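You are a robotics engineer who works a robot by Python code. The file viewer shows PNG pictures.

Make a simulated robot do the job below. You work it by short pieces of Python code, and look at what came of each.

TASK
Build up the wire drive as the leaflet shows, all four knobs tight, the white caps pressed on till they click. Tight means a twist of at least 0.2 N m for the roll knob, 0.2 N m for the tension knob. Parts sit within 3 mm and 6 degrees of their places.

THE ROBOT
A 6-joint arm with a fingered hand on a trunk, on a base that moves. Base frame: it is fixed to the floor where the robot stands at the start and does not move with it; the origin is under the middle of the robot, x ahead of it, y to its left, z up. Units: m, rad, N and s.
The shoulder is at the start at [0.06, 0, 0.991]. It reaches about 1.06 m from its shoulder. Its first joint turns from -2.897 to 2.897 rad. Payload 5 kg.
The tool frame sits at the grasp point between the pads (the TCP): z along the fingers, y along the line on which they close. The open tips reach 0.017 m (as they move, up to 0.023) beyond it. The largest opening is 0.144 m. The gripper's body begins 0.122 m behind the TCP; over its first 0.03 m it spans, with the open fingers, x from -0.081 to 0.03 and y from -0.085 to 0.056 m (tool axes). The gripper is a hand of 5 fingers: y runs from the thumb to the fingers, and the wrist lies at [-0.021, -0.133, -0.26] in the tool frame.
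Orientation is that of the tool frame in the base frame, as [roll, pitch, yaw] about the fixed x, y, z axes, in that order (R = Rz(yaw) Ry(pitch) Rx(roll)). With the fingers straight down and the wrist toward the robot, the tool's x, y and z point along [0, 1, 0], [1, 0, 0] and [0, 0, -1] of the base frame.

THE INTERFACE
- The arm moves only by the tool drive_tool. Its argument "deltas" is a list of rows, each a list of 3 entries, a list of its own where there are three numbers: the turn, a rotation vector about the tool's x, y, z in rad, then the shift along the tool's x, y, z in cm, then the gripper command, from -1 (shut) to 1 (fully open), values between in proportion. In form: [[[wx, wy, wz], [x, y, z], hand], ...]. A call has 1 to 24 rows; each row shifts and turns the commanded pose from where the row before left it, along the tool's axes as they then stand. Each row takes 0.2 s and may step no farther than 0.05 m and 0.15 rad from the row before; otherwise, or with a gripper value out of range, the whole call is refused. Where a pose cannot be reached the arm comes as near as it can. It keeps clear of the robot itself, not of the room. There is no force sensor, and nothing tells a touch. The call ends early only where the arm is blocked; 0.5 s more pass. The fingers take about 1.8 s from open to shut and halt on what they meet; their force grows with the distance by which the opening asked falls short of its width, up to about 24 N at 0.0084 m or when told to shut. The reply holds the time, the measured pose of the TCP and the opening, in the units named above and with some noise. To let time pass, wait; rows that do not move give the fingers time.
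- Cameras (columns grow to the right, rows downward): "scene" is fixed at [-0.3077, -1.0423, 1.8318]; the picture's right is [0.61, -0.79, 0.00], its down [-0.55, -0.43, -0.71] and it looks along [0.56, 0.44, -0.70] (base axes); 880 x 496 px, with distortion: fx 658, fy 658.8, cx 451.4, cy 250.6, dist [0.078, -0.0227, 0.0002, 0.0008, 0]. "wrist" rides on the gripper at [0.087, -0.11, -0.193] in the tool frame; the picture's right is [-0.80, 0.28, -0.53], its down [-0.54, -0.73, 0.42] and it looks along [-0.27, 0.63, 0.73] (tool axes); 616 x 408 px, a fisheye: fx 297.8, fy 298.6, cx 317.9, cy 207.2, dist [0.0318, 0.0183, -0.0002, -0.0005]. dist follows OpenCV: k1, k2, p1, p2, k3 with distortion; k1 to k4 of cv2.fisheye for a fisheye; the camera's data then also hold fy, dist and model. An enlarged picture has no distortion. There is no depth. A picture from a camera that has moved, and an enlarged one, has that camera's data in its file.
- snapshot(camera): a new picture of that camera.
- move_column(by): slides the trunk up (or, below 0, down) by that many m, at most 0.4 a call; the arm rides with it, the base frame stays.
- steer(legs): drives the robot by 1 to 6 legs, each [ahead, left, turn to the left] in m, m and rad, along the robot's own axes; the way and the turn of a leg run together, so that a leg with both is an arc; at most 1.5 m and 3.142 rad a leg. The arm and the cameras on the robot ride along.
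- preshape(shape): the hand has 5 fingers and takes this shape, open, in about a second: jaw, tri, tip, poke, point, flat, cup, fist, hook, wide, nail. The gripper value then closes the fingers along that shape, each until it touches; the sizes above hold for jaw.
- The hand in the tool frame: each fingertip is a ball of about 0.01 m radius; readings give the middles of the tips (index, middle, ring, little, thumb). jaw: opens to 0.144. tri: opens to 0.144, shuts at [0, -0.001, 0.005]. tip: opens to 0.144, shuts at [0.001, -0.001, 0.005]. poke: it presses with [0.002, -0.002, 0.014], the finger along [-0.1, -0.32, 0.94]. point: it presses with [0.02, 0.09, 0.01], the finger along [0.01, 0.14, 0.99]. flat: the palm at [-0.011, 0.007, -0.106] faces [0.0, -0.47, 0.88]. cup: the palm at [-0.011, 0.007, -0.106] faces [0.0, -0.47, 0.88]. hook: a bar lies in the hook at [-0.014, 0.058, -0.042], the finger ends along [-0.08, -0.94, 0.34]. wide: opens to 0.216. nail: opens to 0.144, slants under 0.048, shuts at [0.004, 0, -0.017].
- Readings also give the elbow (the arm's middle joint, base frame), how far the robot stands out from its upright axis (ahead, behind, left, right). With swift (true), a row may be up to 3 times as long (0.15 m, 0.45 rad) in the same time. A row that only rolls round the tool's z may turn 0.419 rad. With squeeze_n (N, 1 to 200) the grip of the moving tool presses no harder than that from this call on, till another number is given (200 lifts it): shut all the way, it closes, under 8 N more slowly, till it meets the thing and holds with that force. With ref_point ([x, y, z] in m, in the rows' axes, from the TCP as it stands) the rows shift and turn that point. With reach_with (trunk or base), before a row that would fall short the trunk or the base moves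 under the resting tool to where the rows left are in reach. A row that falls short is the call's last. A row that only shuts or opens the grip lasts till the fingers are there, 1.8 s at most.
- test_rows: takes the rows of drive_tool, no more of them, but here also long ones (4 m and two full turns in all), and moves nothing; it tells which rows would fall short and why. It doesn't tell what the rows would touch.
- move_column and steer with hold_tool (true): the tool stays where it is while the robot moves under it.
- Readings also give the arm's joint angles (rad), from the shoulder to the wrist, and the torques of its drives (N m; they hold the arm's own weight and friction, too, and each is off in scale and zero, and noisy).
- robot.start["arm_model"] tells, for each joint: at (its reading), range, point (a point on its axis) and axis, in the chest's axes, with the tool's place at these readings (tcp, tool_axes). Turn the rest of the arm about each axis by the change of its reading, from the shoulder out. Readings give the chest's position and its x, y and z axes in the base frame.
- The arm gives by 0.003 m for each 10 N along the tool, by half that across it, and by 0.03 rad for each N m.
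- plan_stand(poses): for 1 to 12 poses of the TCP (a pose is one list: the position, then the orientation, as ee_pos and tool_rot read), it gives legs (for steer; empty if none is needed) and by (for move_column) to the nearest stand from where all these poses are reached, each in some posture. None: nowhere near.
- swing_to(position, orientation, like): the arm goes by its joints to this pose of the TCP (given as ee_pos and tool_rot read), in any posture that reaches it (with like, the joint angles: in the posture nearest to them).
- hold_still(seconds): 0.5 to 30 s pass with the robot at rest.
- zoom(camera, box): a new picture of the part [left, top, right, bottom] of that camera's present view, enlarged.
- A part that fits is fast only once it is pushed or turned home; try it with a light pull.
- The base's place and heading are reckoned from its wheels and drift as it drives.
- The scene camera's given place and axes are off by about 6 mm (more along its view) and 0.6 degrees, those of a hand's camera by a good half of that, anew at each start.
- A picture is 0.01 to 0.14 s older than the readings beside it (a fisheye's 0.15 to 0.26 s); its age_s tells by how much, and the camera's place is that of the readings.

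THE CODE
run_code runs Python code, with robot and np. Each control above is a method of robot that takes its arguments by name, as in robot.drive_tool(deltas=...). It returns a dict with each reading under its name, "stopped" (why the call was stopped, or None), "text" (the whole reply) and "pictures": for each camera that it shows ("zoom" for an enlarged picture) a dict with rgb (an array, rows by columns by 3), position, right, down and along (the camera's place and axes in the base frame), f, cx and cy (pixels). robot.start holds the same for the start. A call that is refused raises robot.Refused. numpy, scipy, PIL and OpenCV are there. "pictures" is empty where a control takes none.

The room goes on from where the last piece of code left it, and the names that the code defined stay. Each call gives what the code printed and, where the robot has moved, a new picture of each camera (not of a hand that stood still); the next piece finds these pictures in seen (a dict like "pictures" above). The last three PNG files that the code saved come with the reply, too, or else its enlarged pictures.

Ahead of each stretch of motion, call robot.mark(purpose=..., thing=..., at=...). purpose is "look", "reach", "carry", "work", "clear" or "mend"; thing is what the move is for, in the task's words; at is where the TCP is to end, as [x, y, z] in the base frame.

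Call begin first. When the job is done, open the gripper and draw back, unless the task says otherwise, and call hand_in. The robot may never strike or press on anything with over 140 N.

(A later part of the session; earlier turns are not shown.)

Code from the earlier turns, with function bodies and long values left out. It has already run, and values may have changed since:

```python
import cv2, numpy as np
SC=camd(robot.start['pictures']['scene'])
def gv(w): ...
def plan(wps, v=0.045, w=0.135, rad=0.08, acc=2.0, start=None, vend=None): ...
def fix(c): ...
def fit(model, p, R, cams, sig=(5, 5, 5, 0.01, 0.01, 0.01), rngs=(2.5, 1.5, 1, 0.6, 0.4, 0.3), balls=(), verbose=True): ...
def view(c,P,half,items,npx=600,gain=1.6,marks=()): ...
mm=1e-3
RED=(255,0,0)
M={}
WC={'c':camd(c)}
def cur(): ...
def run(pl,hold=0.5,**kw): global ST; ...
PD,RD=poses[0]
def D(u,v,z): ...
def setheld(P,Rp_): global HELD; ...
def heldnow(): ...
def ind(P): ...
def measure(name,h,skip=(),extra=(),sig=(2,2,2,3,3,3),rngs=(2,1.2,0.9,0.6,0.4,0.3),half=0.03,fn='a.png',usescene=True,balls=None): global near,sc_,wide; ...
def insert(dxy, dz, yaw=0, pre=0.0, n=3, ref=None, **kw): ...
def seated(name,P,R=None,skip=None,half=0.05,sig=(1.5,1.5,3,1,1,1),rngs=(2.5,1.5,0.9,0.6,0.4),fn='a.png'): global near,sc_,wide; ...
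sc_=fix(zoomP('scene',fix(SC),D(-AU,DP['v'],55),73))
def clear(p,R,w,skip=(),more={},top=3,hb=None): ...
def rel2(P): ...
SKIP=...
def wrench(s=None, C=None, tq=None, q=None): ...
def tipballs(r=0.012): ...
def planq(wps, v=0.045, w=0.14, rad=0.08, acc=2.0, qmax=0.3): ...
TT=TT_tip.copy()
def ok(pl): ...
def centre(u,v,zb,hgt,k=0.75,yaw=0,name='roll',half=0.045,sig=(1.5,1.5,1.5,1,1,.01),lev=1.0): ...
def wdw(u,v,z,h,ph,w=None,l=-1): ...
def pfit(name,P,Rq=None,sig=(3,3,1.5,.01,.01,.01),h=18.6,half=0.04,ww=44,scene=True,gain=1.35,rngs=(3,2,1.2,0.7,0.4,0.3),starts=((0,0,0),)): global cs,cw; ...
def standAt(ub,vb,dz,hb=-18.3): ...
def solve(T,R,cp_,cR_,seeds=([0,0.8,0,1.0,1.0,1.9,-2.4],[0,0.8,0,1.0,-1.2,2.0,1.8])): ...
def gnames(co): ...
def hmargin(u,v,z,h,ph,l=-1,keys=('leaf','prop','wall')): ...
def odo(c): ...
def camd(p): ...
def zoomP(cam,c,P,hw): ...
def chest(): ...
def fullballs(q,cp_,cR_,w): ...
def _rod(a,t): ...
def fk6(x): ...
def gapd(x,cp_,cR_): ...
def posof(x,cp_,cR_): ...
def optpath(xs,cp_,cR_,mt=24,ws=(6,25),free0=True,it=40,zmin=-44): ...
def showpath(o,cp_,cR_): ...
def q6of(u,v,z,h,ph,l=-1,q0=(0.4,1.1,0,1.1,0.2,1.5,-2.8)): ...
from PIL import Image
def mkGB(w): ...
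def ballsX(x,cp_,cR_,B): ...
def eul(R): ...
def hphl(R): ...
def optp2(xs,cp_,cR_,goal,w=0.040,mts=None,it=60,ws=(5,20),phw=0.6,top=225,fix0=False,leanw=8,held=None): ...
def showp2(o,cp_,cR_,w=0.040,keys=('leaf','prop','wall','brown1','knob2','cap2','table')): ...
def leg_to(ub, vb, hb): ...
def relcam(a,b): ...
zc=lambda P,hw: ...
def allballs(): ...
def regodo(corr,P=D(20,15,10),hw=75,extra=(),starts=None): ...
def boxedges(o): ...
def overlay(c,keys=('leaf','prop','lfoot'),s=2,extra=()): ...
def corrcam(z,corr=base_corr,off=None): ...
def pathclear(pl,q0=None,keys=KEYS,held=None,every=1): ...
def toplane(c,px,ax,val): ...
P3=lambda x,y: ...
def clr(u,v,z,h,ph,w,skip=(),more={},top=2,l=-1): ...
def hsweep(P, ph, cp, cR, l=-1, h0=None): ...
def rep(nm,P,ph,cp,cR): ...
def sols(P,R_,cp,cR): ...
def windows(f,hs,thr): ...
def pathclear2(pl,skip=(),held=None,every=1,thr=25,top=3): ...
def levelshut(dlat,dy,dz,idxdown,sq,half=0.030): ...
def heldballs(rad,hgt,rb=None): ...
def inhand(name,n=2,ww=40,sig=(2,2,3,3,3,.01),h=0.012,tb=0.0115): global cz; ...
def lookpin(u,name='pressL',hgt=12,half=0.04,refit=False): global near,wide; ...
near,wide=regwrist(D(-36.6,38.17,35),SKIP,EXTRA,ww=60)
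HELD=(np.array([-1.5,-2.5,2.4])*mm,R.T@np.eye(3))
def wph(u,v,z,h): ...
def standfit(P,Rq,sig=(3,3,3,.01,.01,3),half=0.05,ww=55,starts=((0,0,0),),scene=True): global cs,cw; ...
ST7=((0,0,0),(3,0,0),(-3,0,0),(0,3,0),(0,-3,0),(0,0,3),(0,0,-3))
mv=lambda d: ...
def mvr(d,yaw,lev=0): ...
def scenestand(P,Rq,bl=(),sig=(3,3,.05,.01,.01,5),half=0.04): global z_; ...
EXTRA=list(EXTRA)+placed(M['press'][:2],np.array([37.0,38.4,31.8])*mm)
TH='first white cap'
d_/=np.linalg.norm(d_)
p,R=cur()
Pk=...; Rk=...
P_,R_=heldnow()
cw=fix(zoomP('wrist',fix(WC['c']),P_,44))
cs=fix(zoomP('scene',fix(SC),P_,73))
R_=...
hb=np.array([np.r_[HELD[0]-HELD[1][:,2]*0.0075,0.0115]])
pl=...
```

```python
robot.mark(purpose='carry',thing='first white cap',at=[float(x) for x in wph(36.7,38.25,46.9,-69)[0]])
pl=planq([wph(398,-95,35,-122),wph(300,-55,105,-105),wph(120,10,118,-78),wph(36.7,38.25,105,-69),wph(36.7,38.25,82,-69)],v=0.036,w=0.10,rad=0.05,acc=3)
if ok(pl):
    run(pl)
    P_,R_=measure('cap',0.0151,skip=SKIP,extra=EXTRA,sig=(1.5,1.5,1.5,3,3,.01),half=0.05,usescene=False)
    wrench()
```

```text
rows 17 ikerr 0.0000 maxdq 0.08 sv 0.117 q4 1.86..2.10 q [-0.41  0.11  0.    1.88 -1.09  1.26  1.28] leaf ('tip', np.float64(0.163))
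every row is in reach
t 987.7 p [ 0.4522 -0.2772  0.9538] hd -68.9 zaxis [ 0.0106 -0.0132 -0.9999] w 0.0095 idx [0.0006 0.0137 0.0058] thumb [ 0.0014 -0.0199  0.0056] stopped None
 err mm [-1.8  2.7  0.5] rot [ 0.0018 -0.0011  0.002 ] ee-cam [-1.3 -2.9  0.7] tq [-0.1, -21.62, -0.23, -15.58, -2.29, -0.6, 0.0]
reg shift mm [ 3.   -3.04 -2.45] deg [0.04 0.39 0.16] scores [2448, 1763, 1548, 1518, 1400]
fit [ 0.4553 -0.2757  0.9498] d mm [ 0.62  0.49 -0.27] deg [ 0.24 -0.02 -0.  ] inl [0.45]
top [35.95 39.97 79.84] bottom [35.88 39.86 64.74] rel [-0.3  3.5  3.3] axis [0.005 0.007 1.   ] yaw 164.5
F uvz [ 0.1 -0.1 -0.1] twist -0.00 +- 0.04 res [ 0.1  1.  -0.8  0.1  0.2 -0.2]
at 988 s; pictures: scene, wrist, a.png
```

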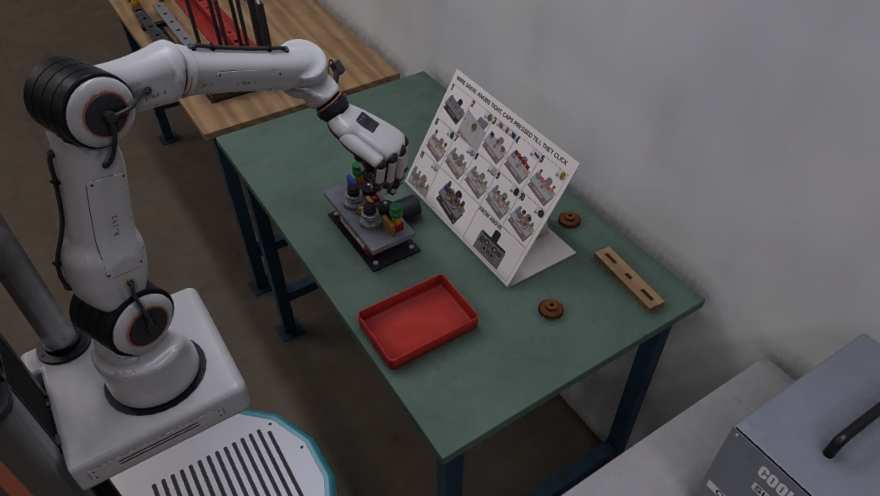

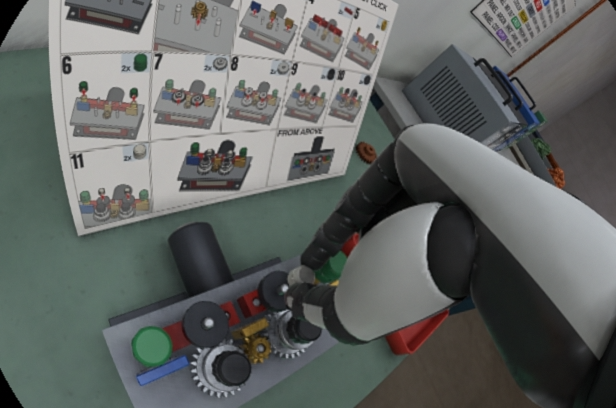

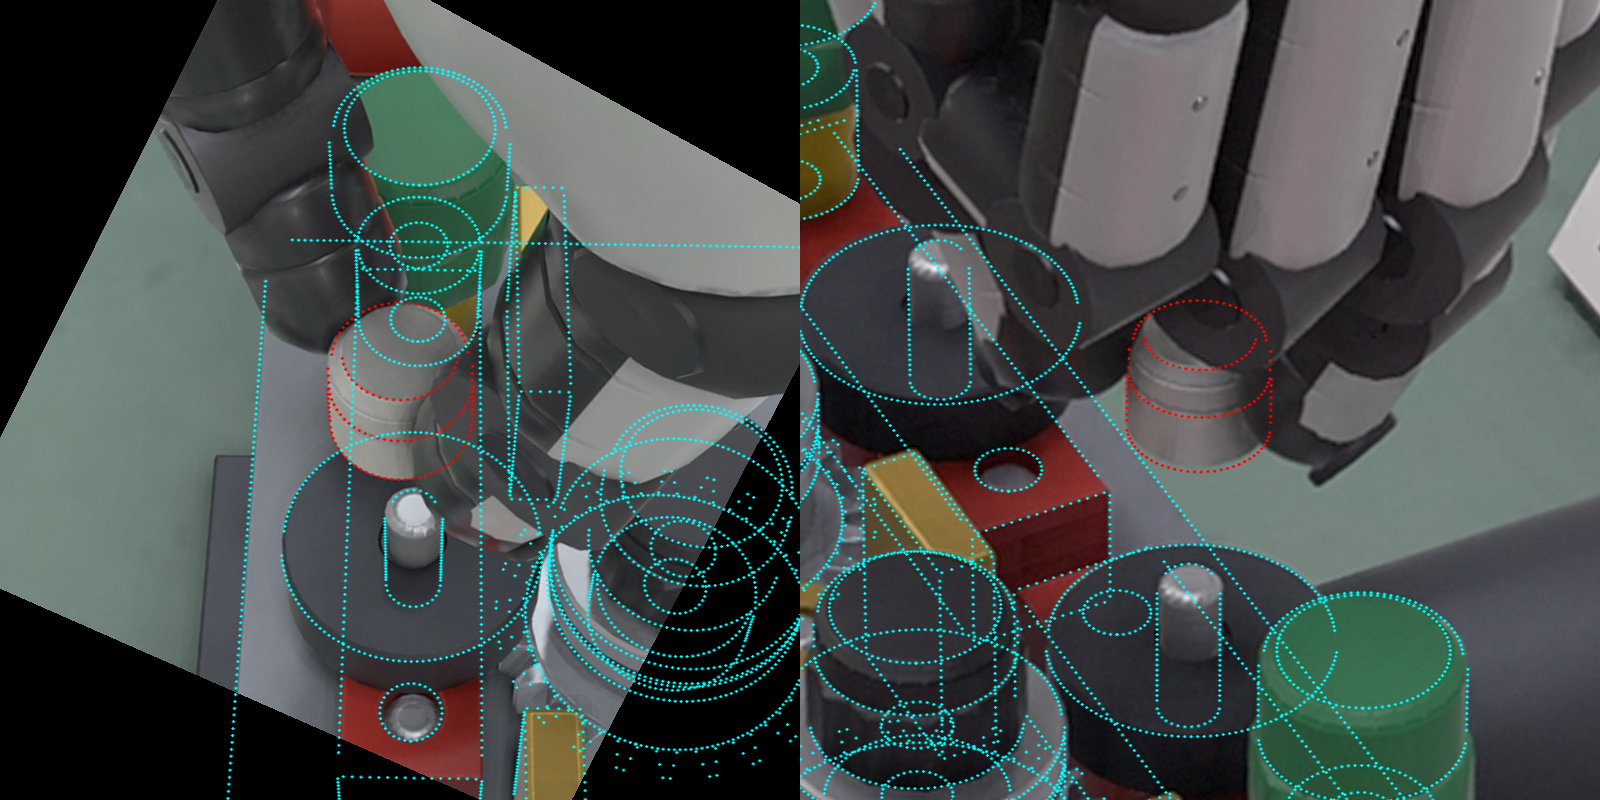

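```python
P_,R_=fit(M['cap'],P_,R_,[near,sc_],sig=(1.5,1.5,1.5,3,3,.01),rngs=(1.2,0.9,0.6,0.4,0.3),balls=tipballs(0.0105));print(ind(P_),ind(P_-R_[:,2]*0.0151),RD.T@R_[:,2]);setheld(P_,R_)
P_,R_=centre(36.7,38.25,43.8,15.1,k=0.8,name='cap',half=0.04,sig=(1.5,1.5,1.5,2,2,.01),lev=0.6)
wrench()
```

```text
fit [ 0.4554 -0.2753  0.9504] d mm [0.09 0.37 0.61] deg [-0.47 -0.34 -0.  ] inl [0.49, 0.43]
[35.5671 39.9424 80.4419] [35.5843 39.9566 65.3419] [-0.0011 -0.0009  1.    ]
t 990.0 p [ 0.4523 -0.2806  0.9297] hd -68.8 zaxis [ 0.0088 -0.0124 -0.9999] w 0.0098 idx [0.0006 0.0137 0.0058] thumb [-0.0006 -0.0196  0.0055] stopped None
 err mm [-1.3  0.  -0. ] rot [-0.0007 -0.0052 -0.002 ] ee-cam [ 0.7 -2.1  1.1] tq [-0.1, -22.51, -0.43, -15.23, -2.2, -0.51, -0.02]
reg shift mm [ 3.65 -2.1  -0.74] deg [0.24 0.19 0.08] scores [2281, 1837, 1373, 1211, 995]
fit [ 0.4559 -0.2779  0.9281] d mm [-0.18 -0.09  0.06] deg [0.52 0.43 0.  ] inl [0.55, 0.41]
top [37.86 41.34 58.19] bottom [37.72 41.21 43.09] rel [-0.4  3.7  4. ] axis [0.01  0.009 1.   ] yaw 164.4
F uvz [ 0.2  0.1 -0.2] twist -0.02 +- 0.04 res [ 0.4  0.2 -0.5  0.4 -0.  -0.2]
at 990 s; pictures: scene, wrist, a.png
```

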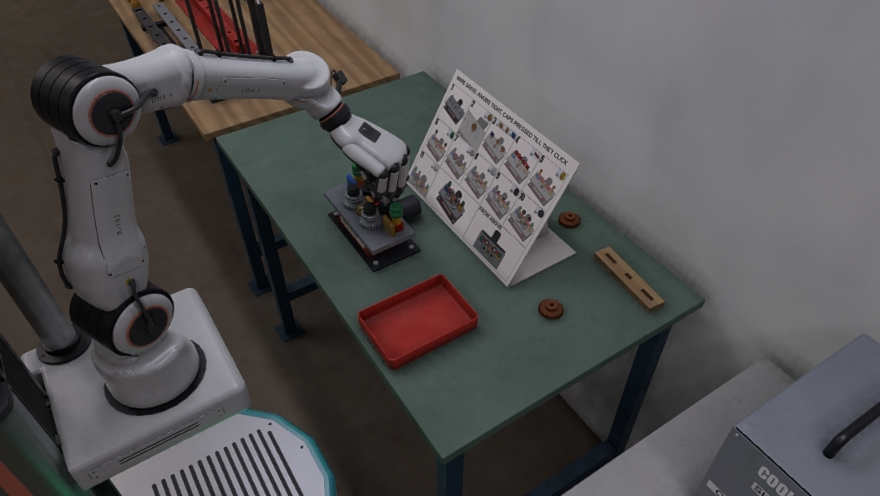

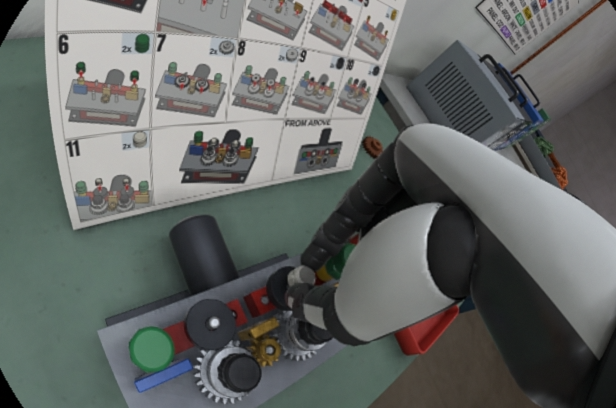

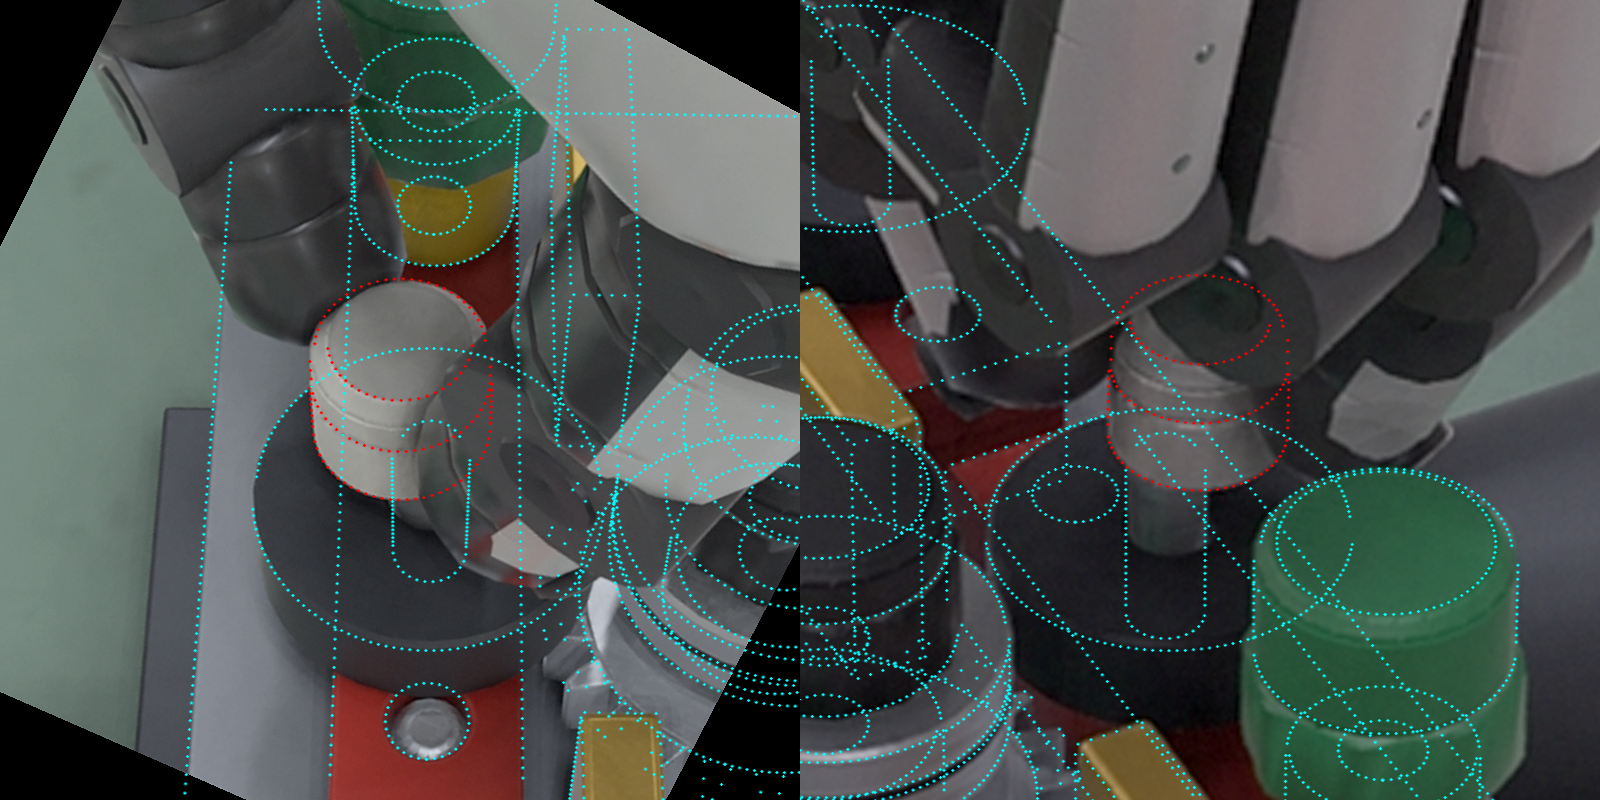

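```python
P_,R_=centre(36.7,38.25,42.8,15.1,k=0.85,name='cap',half=0.04,sig=(1.5,1.5,1.5,1.5,1.5,.01),lev=0.0)
wrench()
```

```text
t 991.2 p [ 0.4488 -0.2791  0.9312] hd -68.8 zaxis [ 0.0091 -0.0141 -0.9999] w 0.0098 idx [0.0006 0.0137 0.0058] thumb [-0.0006 -0.0196  0.0055] stopped None
 err mm [-5.1  2.   2.6] rot [-0.0057 -0.0036 -0.0014] ee-cam [ 0.3 -0.8 -0.8] tq [0.13, -21.6, -0.83, -15.1, -2.17, -0.5, 0.0]
reg shift mm [ 4.14 -1.93 -2.72] deg [0.19 0.23 0.09] scores [2271, 1954, 1645, 1382, 1098]
fit [ 0.4529 -0.2762  0.9277] d mm [ 0.02 -0.02  0.04] deg [0.04 0.07 0.  ] inl [0.57, 0.39]
top [37.25 37.98 57.74] bottom [37.14 37.83 42.65] rel [-0.3  3.7  4. ] axis [0.007 0.01  1.   ] yaw 164.4
F uvz [-0.1 -0.3  0.6] twist 0.01 +- 0.04 res [ 0.6  0.6 -1.   0.6  0.  -0.3]
at 991 s; pictures: scene, wrist, a.png
```

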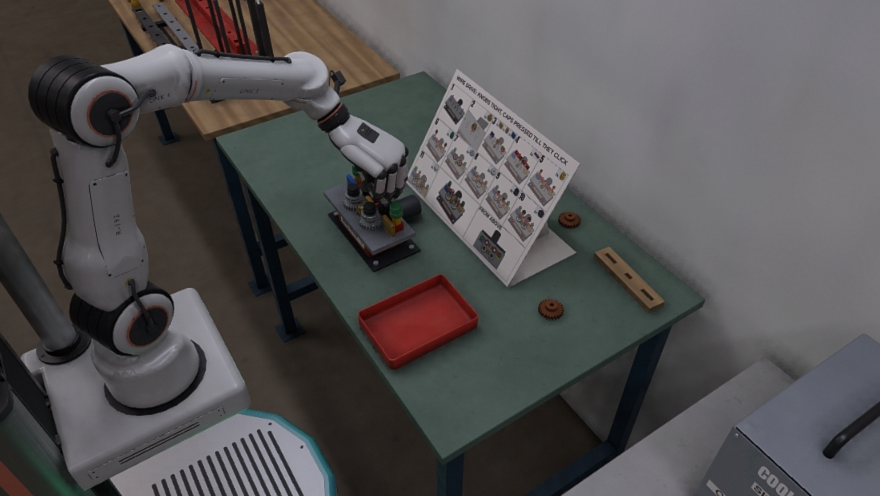

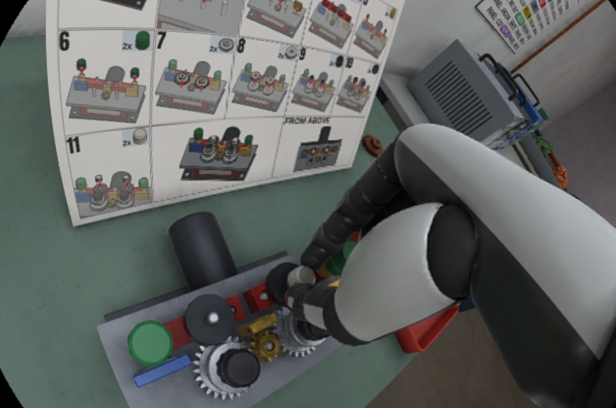

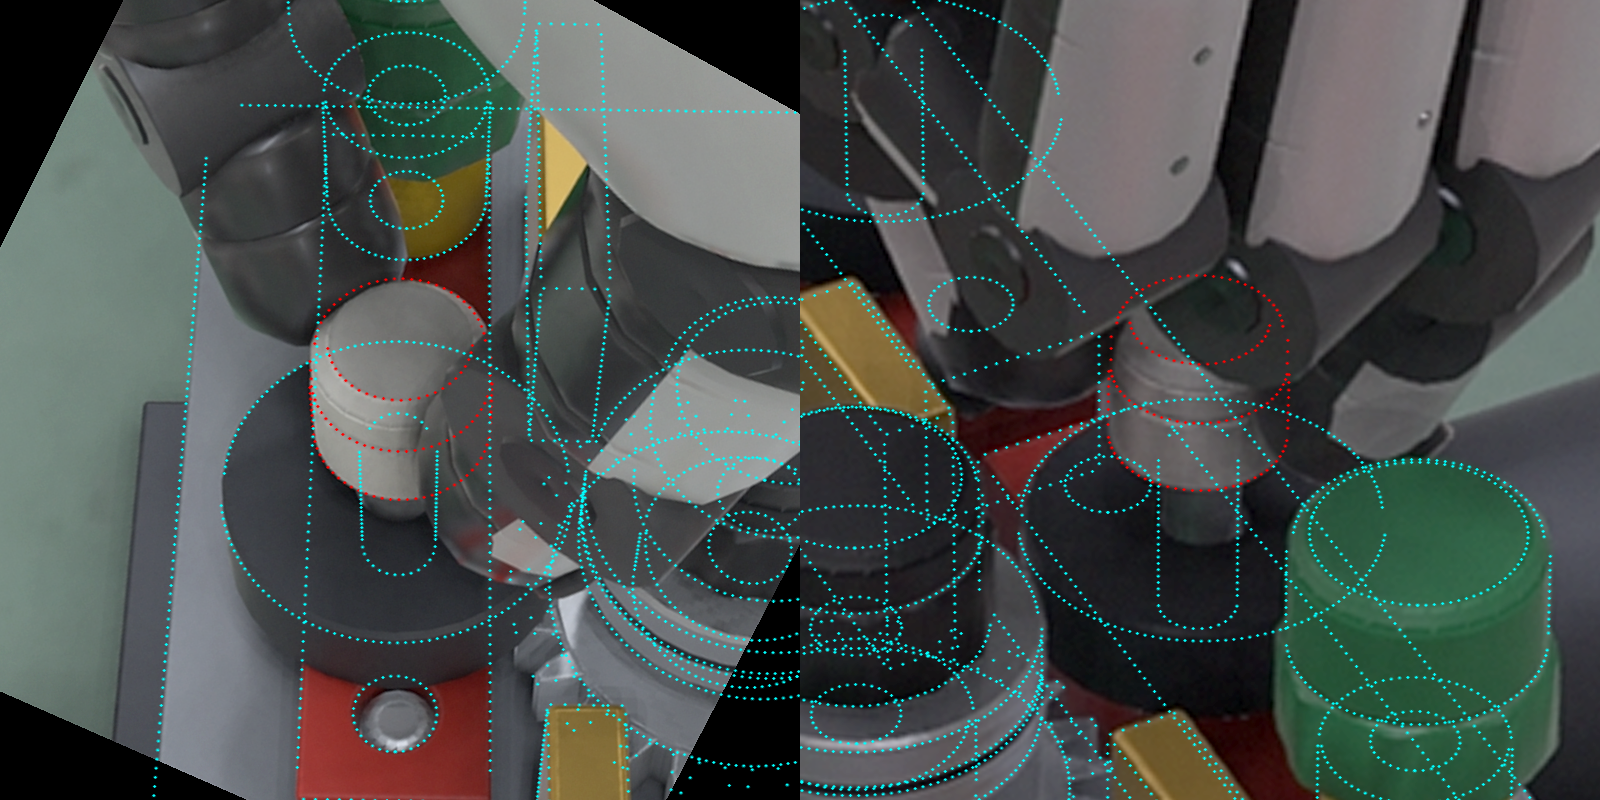

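```python
robot.mark(purpose='work',thing='first white cap',at=[float(x) for x in wph(36.7,38.25,46.9,-69)[0]])
insert((-0.3,0.45),6.0,pre=0.6,n=3)
wrench()
P_,R_=measure('cap',0.0151,skip=SKIP,extra=EXTRA,sig=(1.5,1.5,2,2,2,.01),rngs=(2,1.5,0.9,0.6,0.4,0.3),half=0.04)
```

```text
t 992.8 p [ 0.4507 -0.2802  0.9234] hd -68.7 zaxis [ 0.0098 -0.0128 -0.9999] w 0.0099 idx [0.0006 0.0137 0.0058] thumb [-0.0006 -0.0196  0.0055] stopped None
 err mm [-2.8  0.7  0.9] rot [-0.0019 -0.0046  0.0002] ee-cam [-2.2 -1.4 -0.2] tq [0.57, -22.45, -0.75, -14.79, -2.39, -0.32, -0.09]
F uvz [-1.2  0.3 -0.2] twist -0.05 +- 0.04 res [ 0.5 -0.1 -0.4  0.5 -0.1 -0.2]
reg shift mm [ 2.11 -1.48 -1.58] deg [ 0.28  0.22 -0.05] scores [2223, 2208, 2153, 1551, 1369]
fit [ 0.4527 -0.2768  0.9209] d mm [-0.01  0.15 -0.13] deg [ 1.04 -1.92 -0.  ] inl [0.59, 0.44]
top [37.83 37.97 50.96] bottom [37.25 38.22 35.88] rel [-0.4  3.8  3.9] axis [ 0.038 -0.016  0.999] yaw 164.4
at 993 s; pictures: scene, wrist, a.png
```

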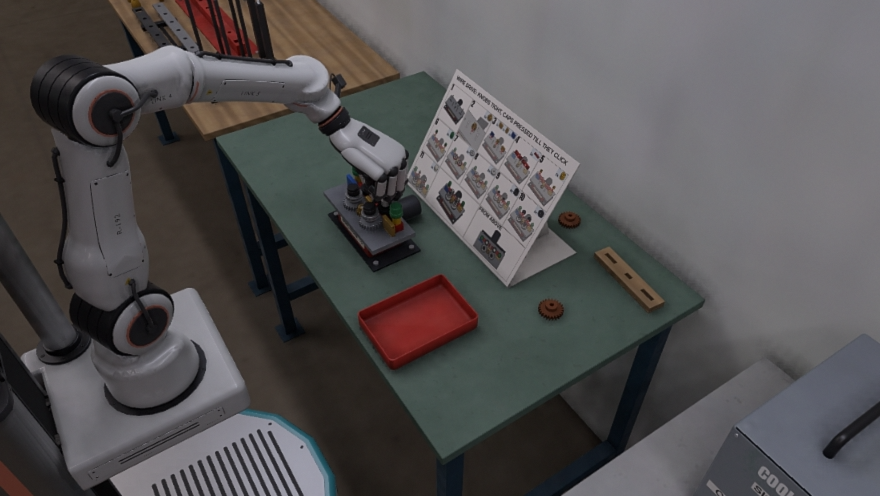

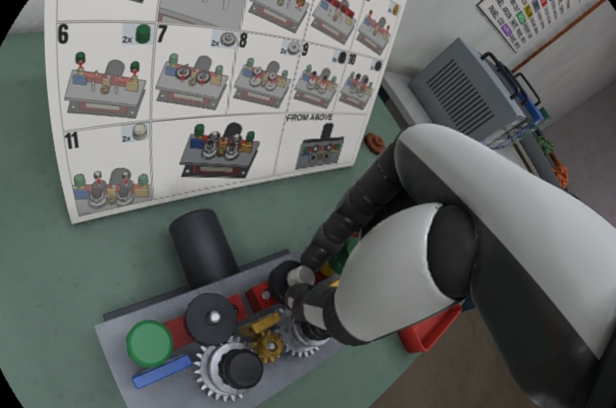

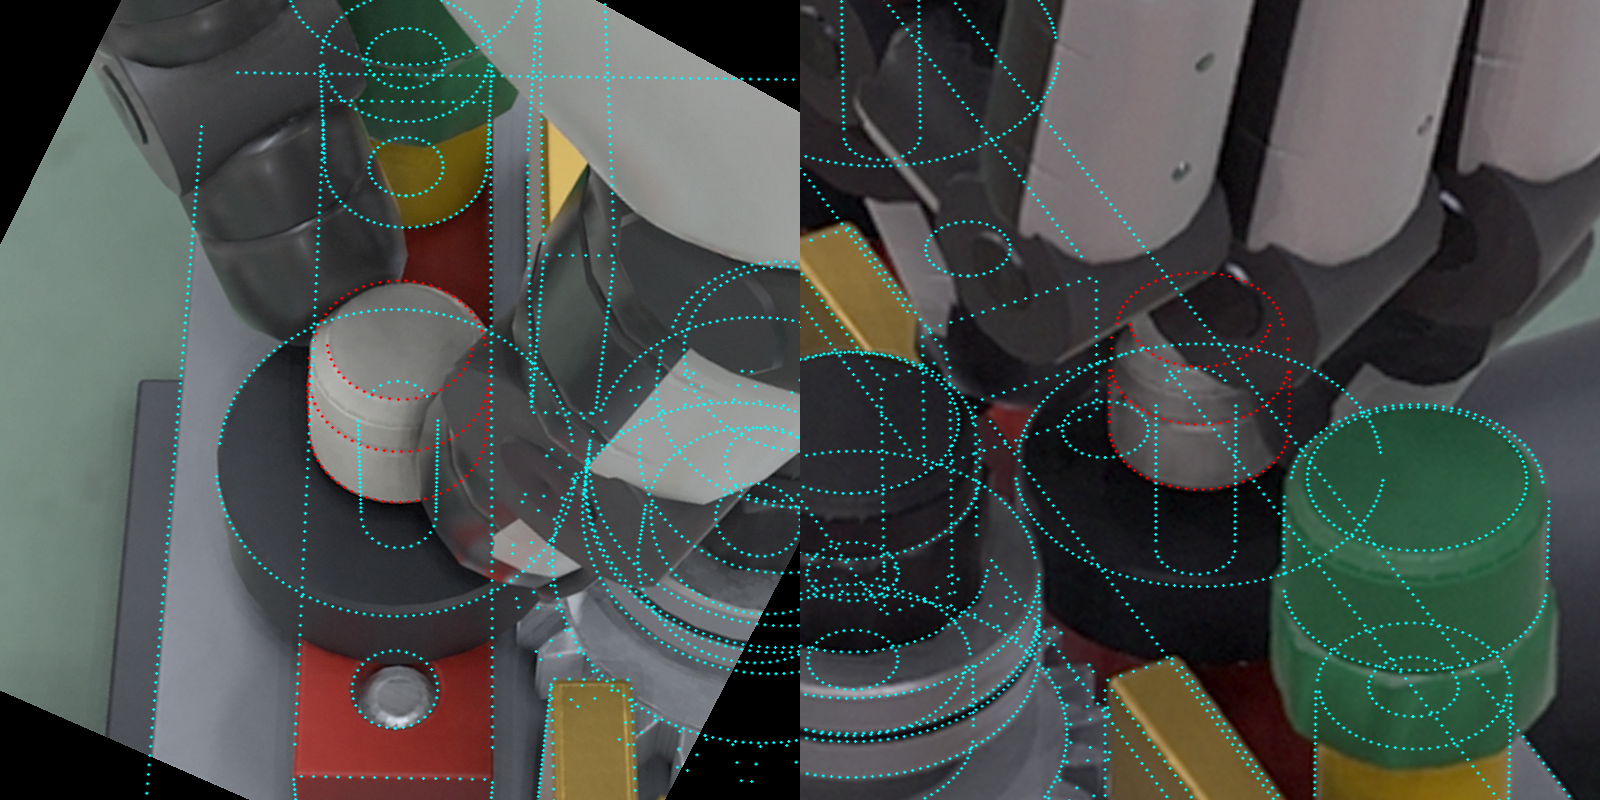

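```python
insert((-0.6,0.2),4.2,pre=0.8,n=2)
wrench()
P_,R_=measure('cap',0.0151,skip=SKIP,extra=EXTRA,sig=(1.5,1.5,3,2,2,.01),rngs=(2.5,1.5,0.9,0.6,0.4,0.3),half=0.04)
```

```text
t 994.3 p [ 0.4489 -0.2793  0.9214] hd -68.9 zaxis [ 0.01   -0.0144 -0.9998] w 0.0102 idx [0.0006 0.0137 0.0058] thumb [-0.0002 -0.0205  0.0043] stopped None
 err mm [-4.2  1.9  3.8] rot [-0.0065 -0.0041 -0.002 ] ee-cam [-0.2 -1.6 -0.2] tq [-0.34, -20.85, -0.31, -13.99, -1.97, -0.27, -0.02]
F uvz [0.2 0.4 1.7] twist 0.02 +- 0.04 res [-0.6  1.  -0.2 -0.6  0.4  0.1]
reg shift mm [ 4.1  -2.01 -2.04] deg [0.27 0.23 0.12] scores [2186, 1683, 1558, 1241, 1090]
fit [ 0.453  -0.2764  0.9189] d mm [-0.04 -0.01  0.43] deg [-1.13  1.02  0.  ] inl [0.57, 0.43]
top [37.41 38.08 48.94] bottom [37.23 38.18 33.84] rel [-0.4  3.8  4.3] axis [ 0.012 -0.006  1.   ] yaw 164.4
at 994 s; pictures: scene, wrist, a.png
```

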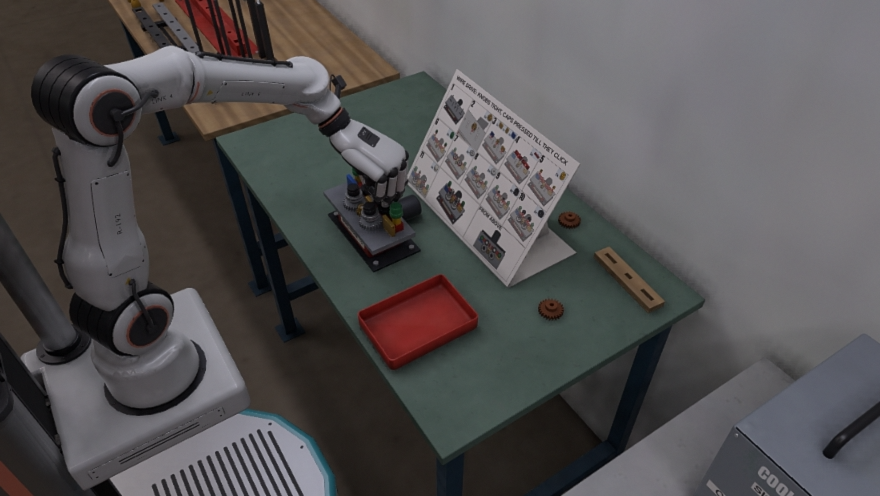

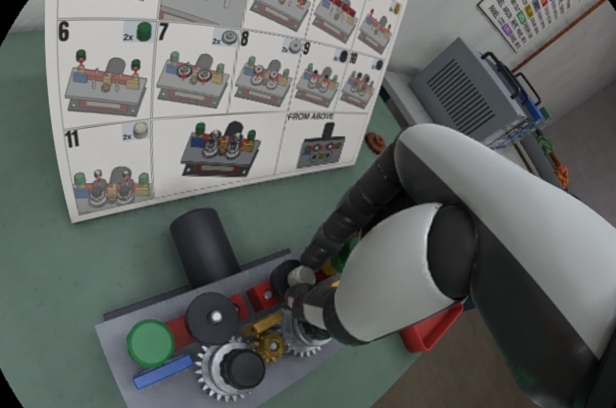

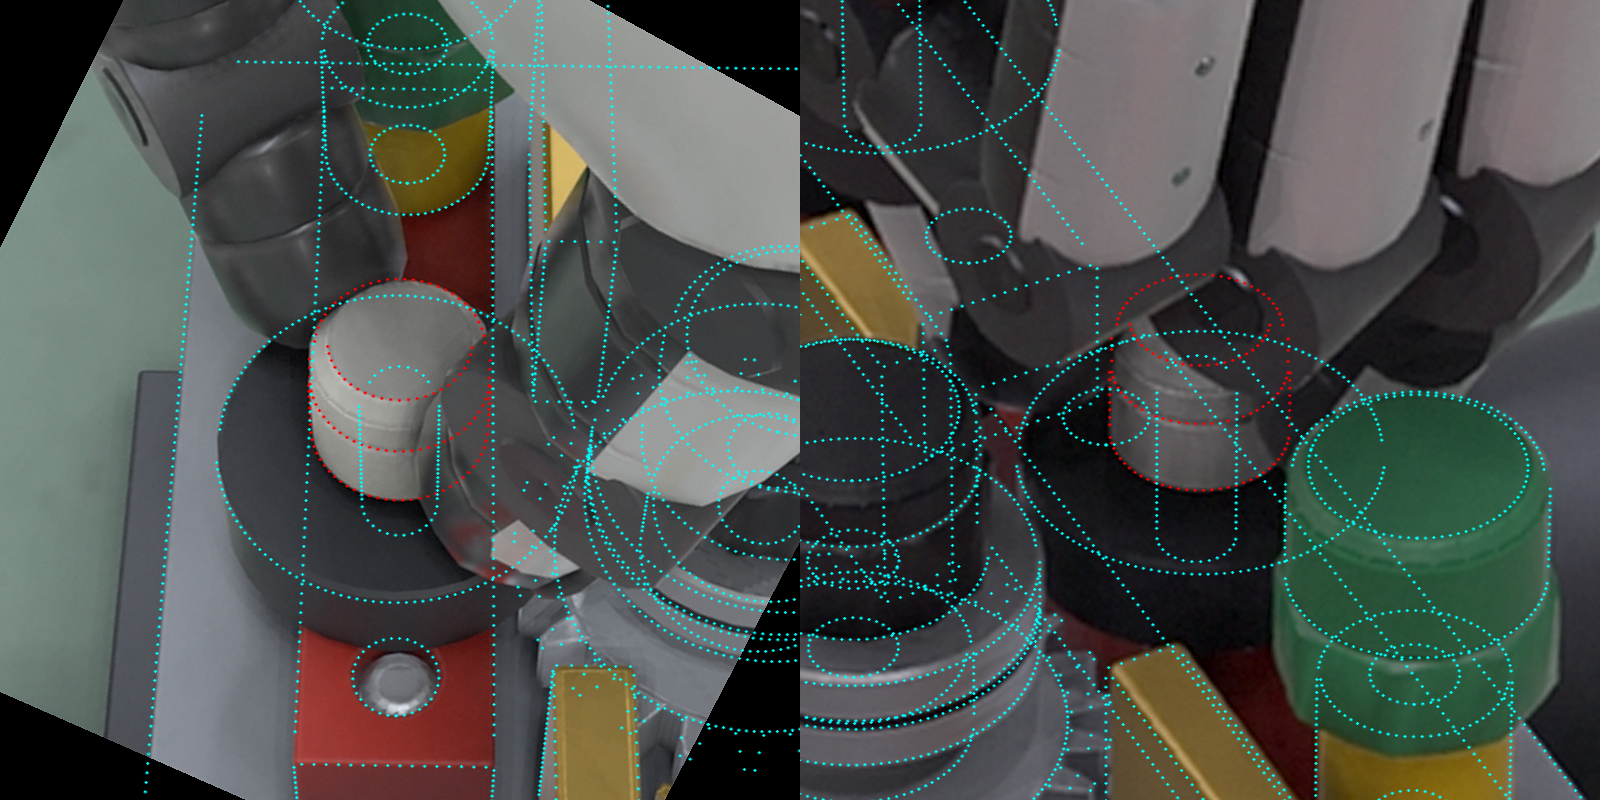

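```python
insert((0,0),4.0,n=3,squeeze_n=22)
wrench()
P_,R_=measure('cap',0.0151,skip=SKIP,extra=EXTRA,sig=(1.5,1.5,3,2,2,.01),rngs=(2.5,1.5,0.9,0.6,0.4,0.3),half=0.04)
```

```text
t 995.8 p [ 0.4505 -0.2787  0.9188] hd -68.9 zaxis [ 0.012  -0.0131 -0.9998] w 0.0094 idx [0.0039 0.011  0.0062] thumb [-0.0002 -0.0187  0.0035] stopped None
 err mm [-2.5  2.7  3.4] rot [-0.0034 -0.006  -0.0026] ee-cam [-1.  -1.9  0.8] tq [-1.13, -18.63, -0.7, -13.01, -1.59, -0.98, 0.1]
F uvz [ 2.1 -3.   7.2] twist -0.03 +- 0.04 res [-1.   0.6  0.5 -1.   0.4  0.3]
reg shift mm [ 2.52 -2.58 -1.3 ] deg [0.22 0.28 0.08] scores [2199, 1568, 1504, 1296, 1246]
fit [ 0.4533 -0.2759  0.9178] d mm [0.28 0.43 0.82] deg [-0.5   0.46  0.  ] inl [0.5, 0.37]
top [36.81 38.22 47.84] bottom [36.77 38.26 32.74] rel [-0.1  4.3  5.1] axis [ 0.002 -0.002  1.   ] yaw 164.4
at 996 s; pictures: scene, wrist, a.png
```

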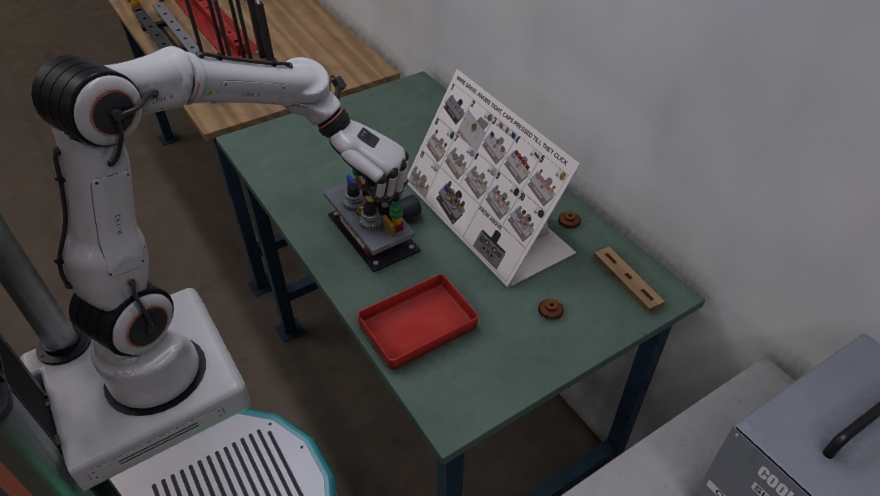

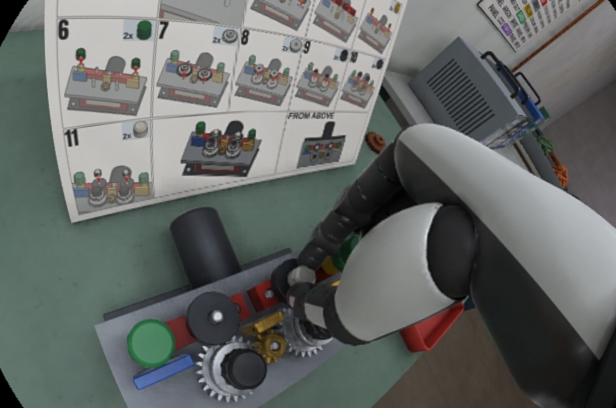

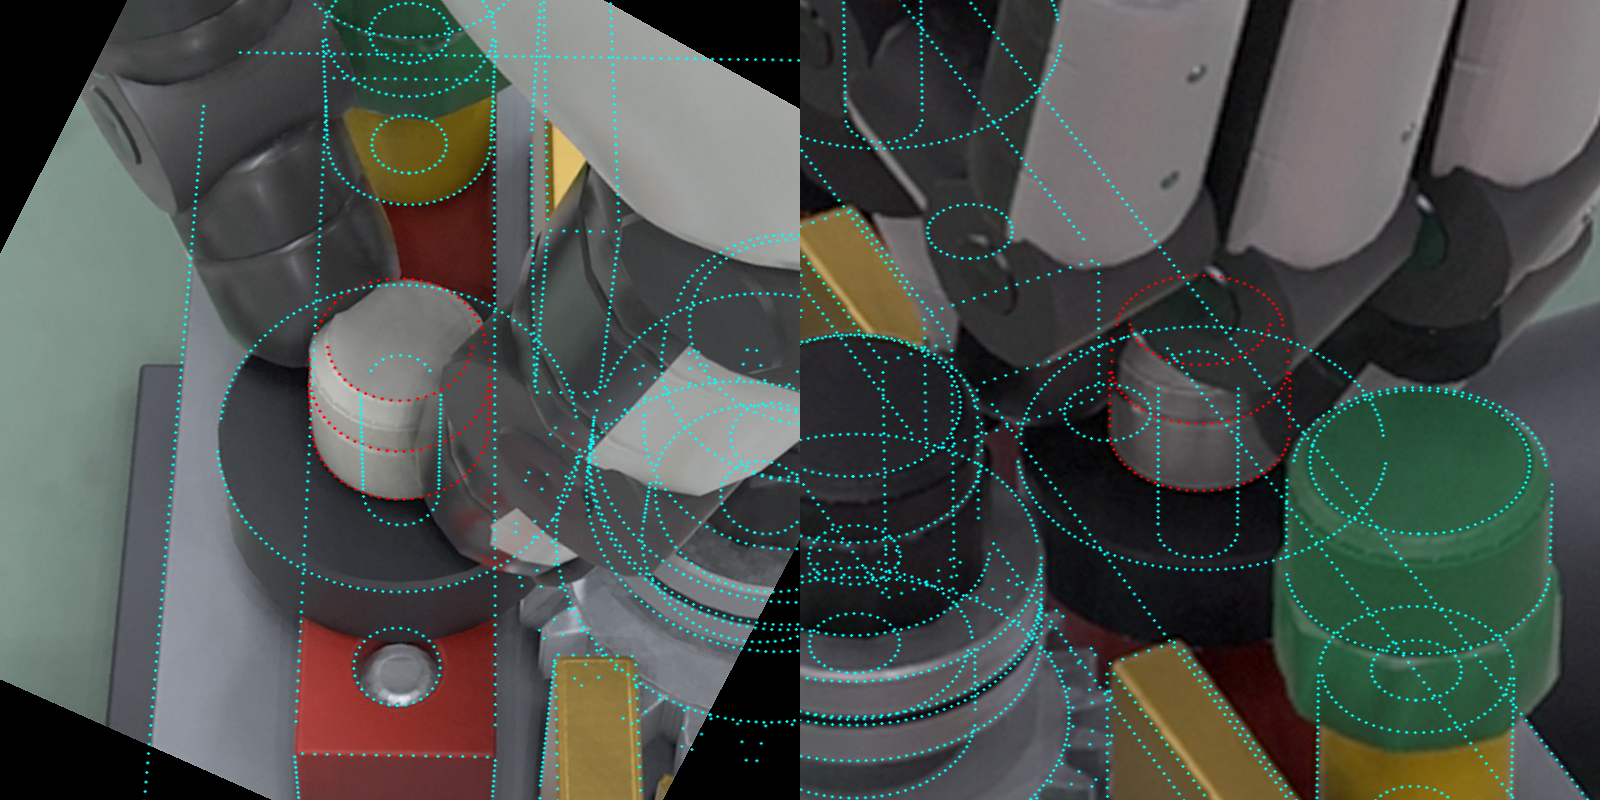

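```python
p,R=cur();print('T',ind(p+R@TT))
for z in (45,52,62): print(z,clr(37.5,39,z,-69,0,0.026,skip=('cap1','apR','press1','press2'),top=3))
print(clr(36.8,38.3,56,-69,0,0.0,skip=('cap1','apR','press1','press2'),top=3))
robot.mark(purpose='work',thing='first white cap',at=[float(x) for x in wdw(36.8,38.3,56,-69,0)[0]])
T0=p+R@TT;T1=D(36.8,38.3,0);dxy=T1-T0;dxy[2]=0;print(dxy*1e3)
rows=[[[0,0,0],(100*R.T@np.array([0,0,0.003])).tolist(),gv(0.026)],
      [[0,0,0],(100*R.T@(np.array([0,0,0.003])+0.3*dxy)).tolist(),gv(0.026)],
      [[0,0,0],(100*R.T@(np.array([0,0,0.007])+0.3*dxy)).tolist(),gv(0.026)],
      [[0,0,0],(100*R.T@(np.array([0,0,0.008])+0.3*dxy)).tolist(),gv(0.026)],
      [[0,0,0],[0,0,0],gv(0.026)],
      [[0,0,0],[0,0,0],-1]]
run(dict(rows=rows,P=[p+dxy*0.9+[0,0,0.019]],R=[R],w=0),squeeze_n=24)
Pc,Rc=seated('cap',D(36.8,38.3,48),R=R_,half=0.04,sig=(1,1,3,1,1,.01))
print('rel',rel2(Pc));wrench()
```

```text
T [40.834  39.6891 42.7136]
45 [(4.2, 'thumb', 'prR'), (4.5, 'tnail', 'gM'), (5.5, 'thumb', 'bkR')]
52 [(5.9, 'thumb', 'bkR'), (7.8, 'idx', 'kR'), (10.4, 'tnail', 'gM')]
62 [(8.8, 'idx', 'kR'), (9.5, 'thumb', 'bkR'), (19.9, 'tnail', 'gM')]
[(9.9, 'thumb', 'bkR'), (12.7, 'idx', 'kR'), (13.2, 'inail', 'prR')]
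[-0.1186  4.3861  0.    ]
t 999.1 p [ 0.4498 -0.2727  0.9359] hd -68.9 zaxis [ 0.0093 -0.0125 -0.9999] w 0.0 idx [0.0023 0.006  0.006 ] thumb [-0.001  -0.0082  0.0037] stopped None
 err mm [-3.2  4.6 -0.5] rot [-0.0033 -0.0021 -0.0008] ee-cam [-0.1 -2.8  0.2] tq [0.08, -22.19, -0.66, -14.95, -2.22, -0.53, 0.01]
reg shift mm [ 3.93 -3.19 -1.3 ] deg [0.07 0.34 0.09] scores [2394, 1603, 1406, 1384, 1088]
fit [ 0.4533 -0.276   0.9179] d mm [-0.09 -0.06 -0.06] deg [0.06 0.21 0.  ] inl [0.5, 0.62]
top at [36.89 38.23 47.94] axis [0.002 0.001 1.   ]
rel [ -1.23   0.79 -11.94]
F uvz [-0.1 -0.3  0.5] twist 0.01 +- 0.04 res [ 0.4 -0.3 -0.2  0.4 -0.1 -0.1]
at 1002 s; pictures: scene, wrist, a.png
```

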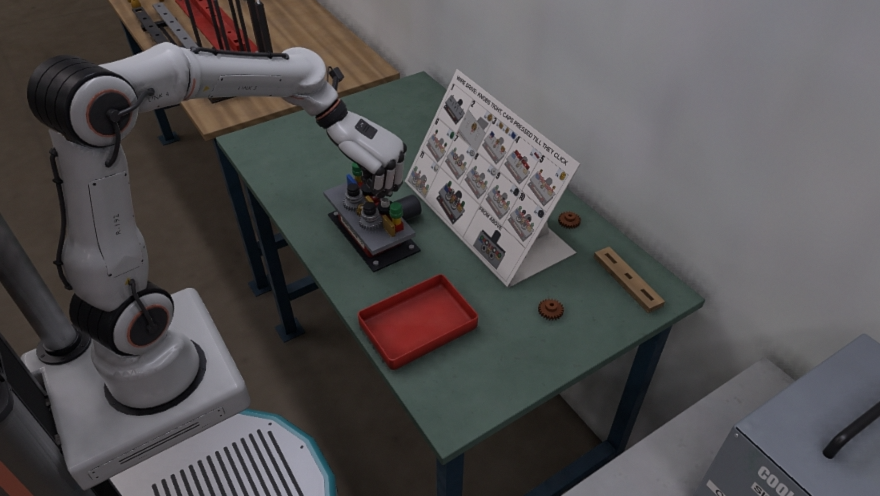

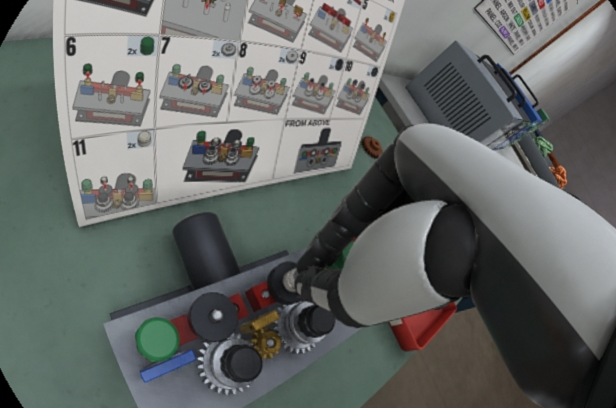

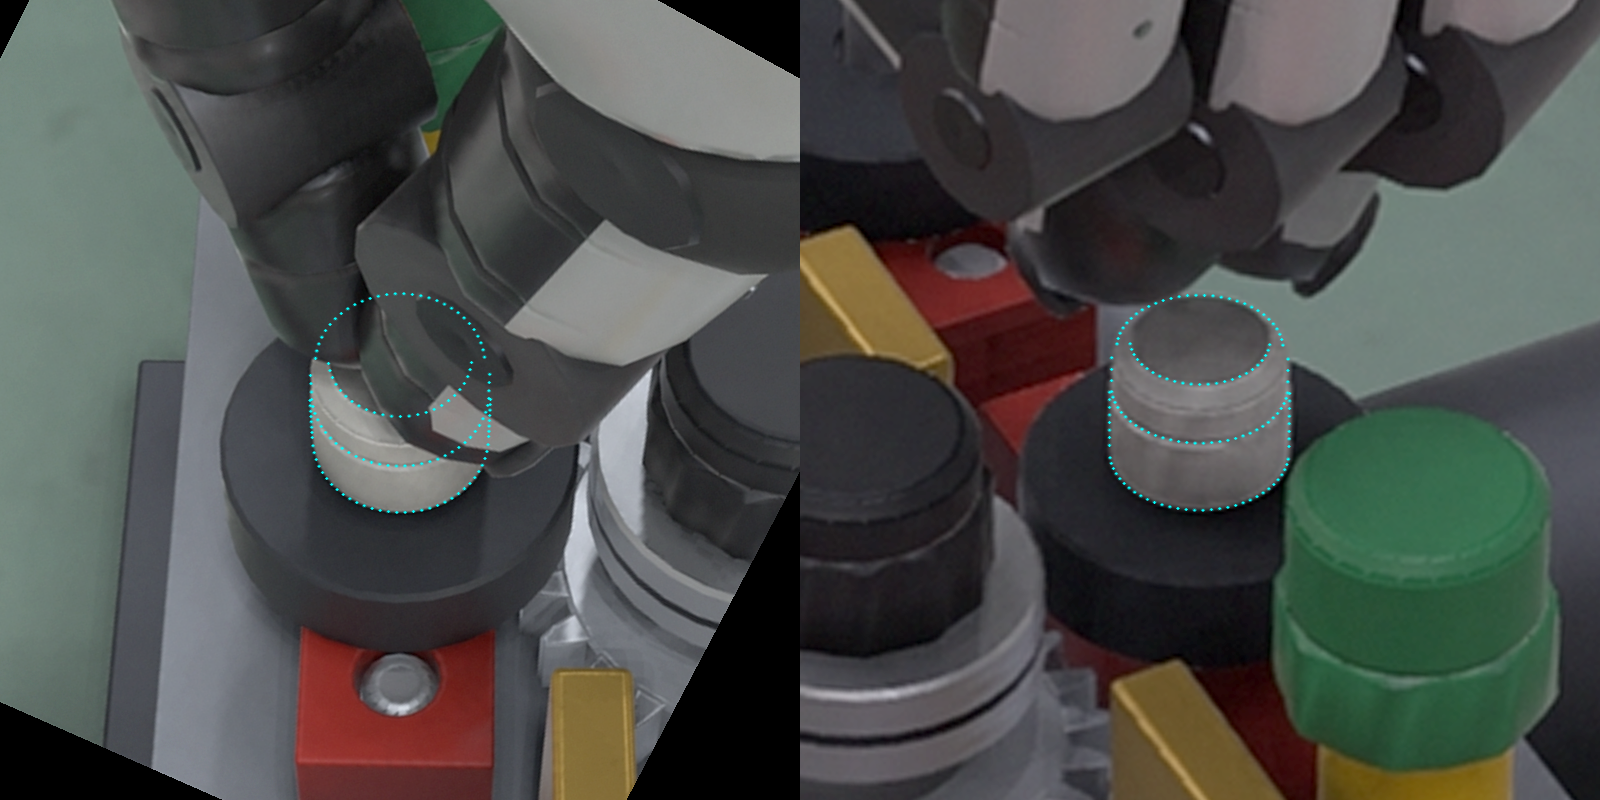

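```python
p,R=cur();e=np.r_[R[:2,1],0];e/=np.linalg.norm(e);la=np.array([-e[1],e[0],0])
d0=(la*-1.0+e*0.5)*mm
rows=[[[0,0,0],(100*R.T@(d0+[0,0,-0.0012])).tolist(),-1]]+[[[0,0,0],(100*R.T@np.array([0,0,-k*mm])).tolist(),-1] for k in (3.3,3.3,3.2)]
run(dict(rows=rows,P=[p+d0+[0,0,-0.011]],R=[R],w=0))
wrench()
Pc,Rc=seated('cap',Pc,R=Rc,half=0.04,sig=(1,1,3,1,1,.01))
print('rel',rel2(Pc))
```

```text
t 1004.1 p [ 0.4506 -0.2746  0.9312] hd -68.8 zaxis [ 0.0182 -0.0141 -0.9997] w 0.0 idx [0.0031 0.0053 0.0063] thumb [-0.0057 -0.0082  0.0038] stopped None
 err mm [-2.5  2.2  7.5] rot [-0.0028 -0.0147  0.0004] ee-cam [ 0.2 -3.5  0.8] tq [0.51, -16.57, -0.55, -9.43, -0.93, 0.63, -0.34]
F uvz [-1.5  3.1  9.9] twist 0.01 +- 0.04 res [ 0.5  0.5 -0.9  0.6 -0.  -0.3]
reg shift mm [ 4.2  -3.12 -1.74] deg [0.12 0.3  0.11] scores [2365, 1631, 1391, 1172, 938]
fit [ 0.4533 -0.2759  0.9178] d mm [-0.01  0.08 -0.11] deg [-0.04  0.01  0.  ] inl [0.53, 0.47]
top at [36.82 38.2  47.83] axis [0.001 0.001 1.   ]
rel [-1.51 -1.37 -6.88]
at 1004 s; pictures: scene, wrist, a.png
```

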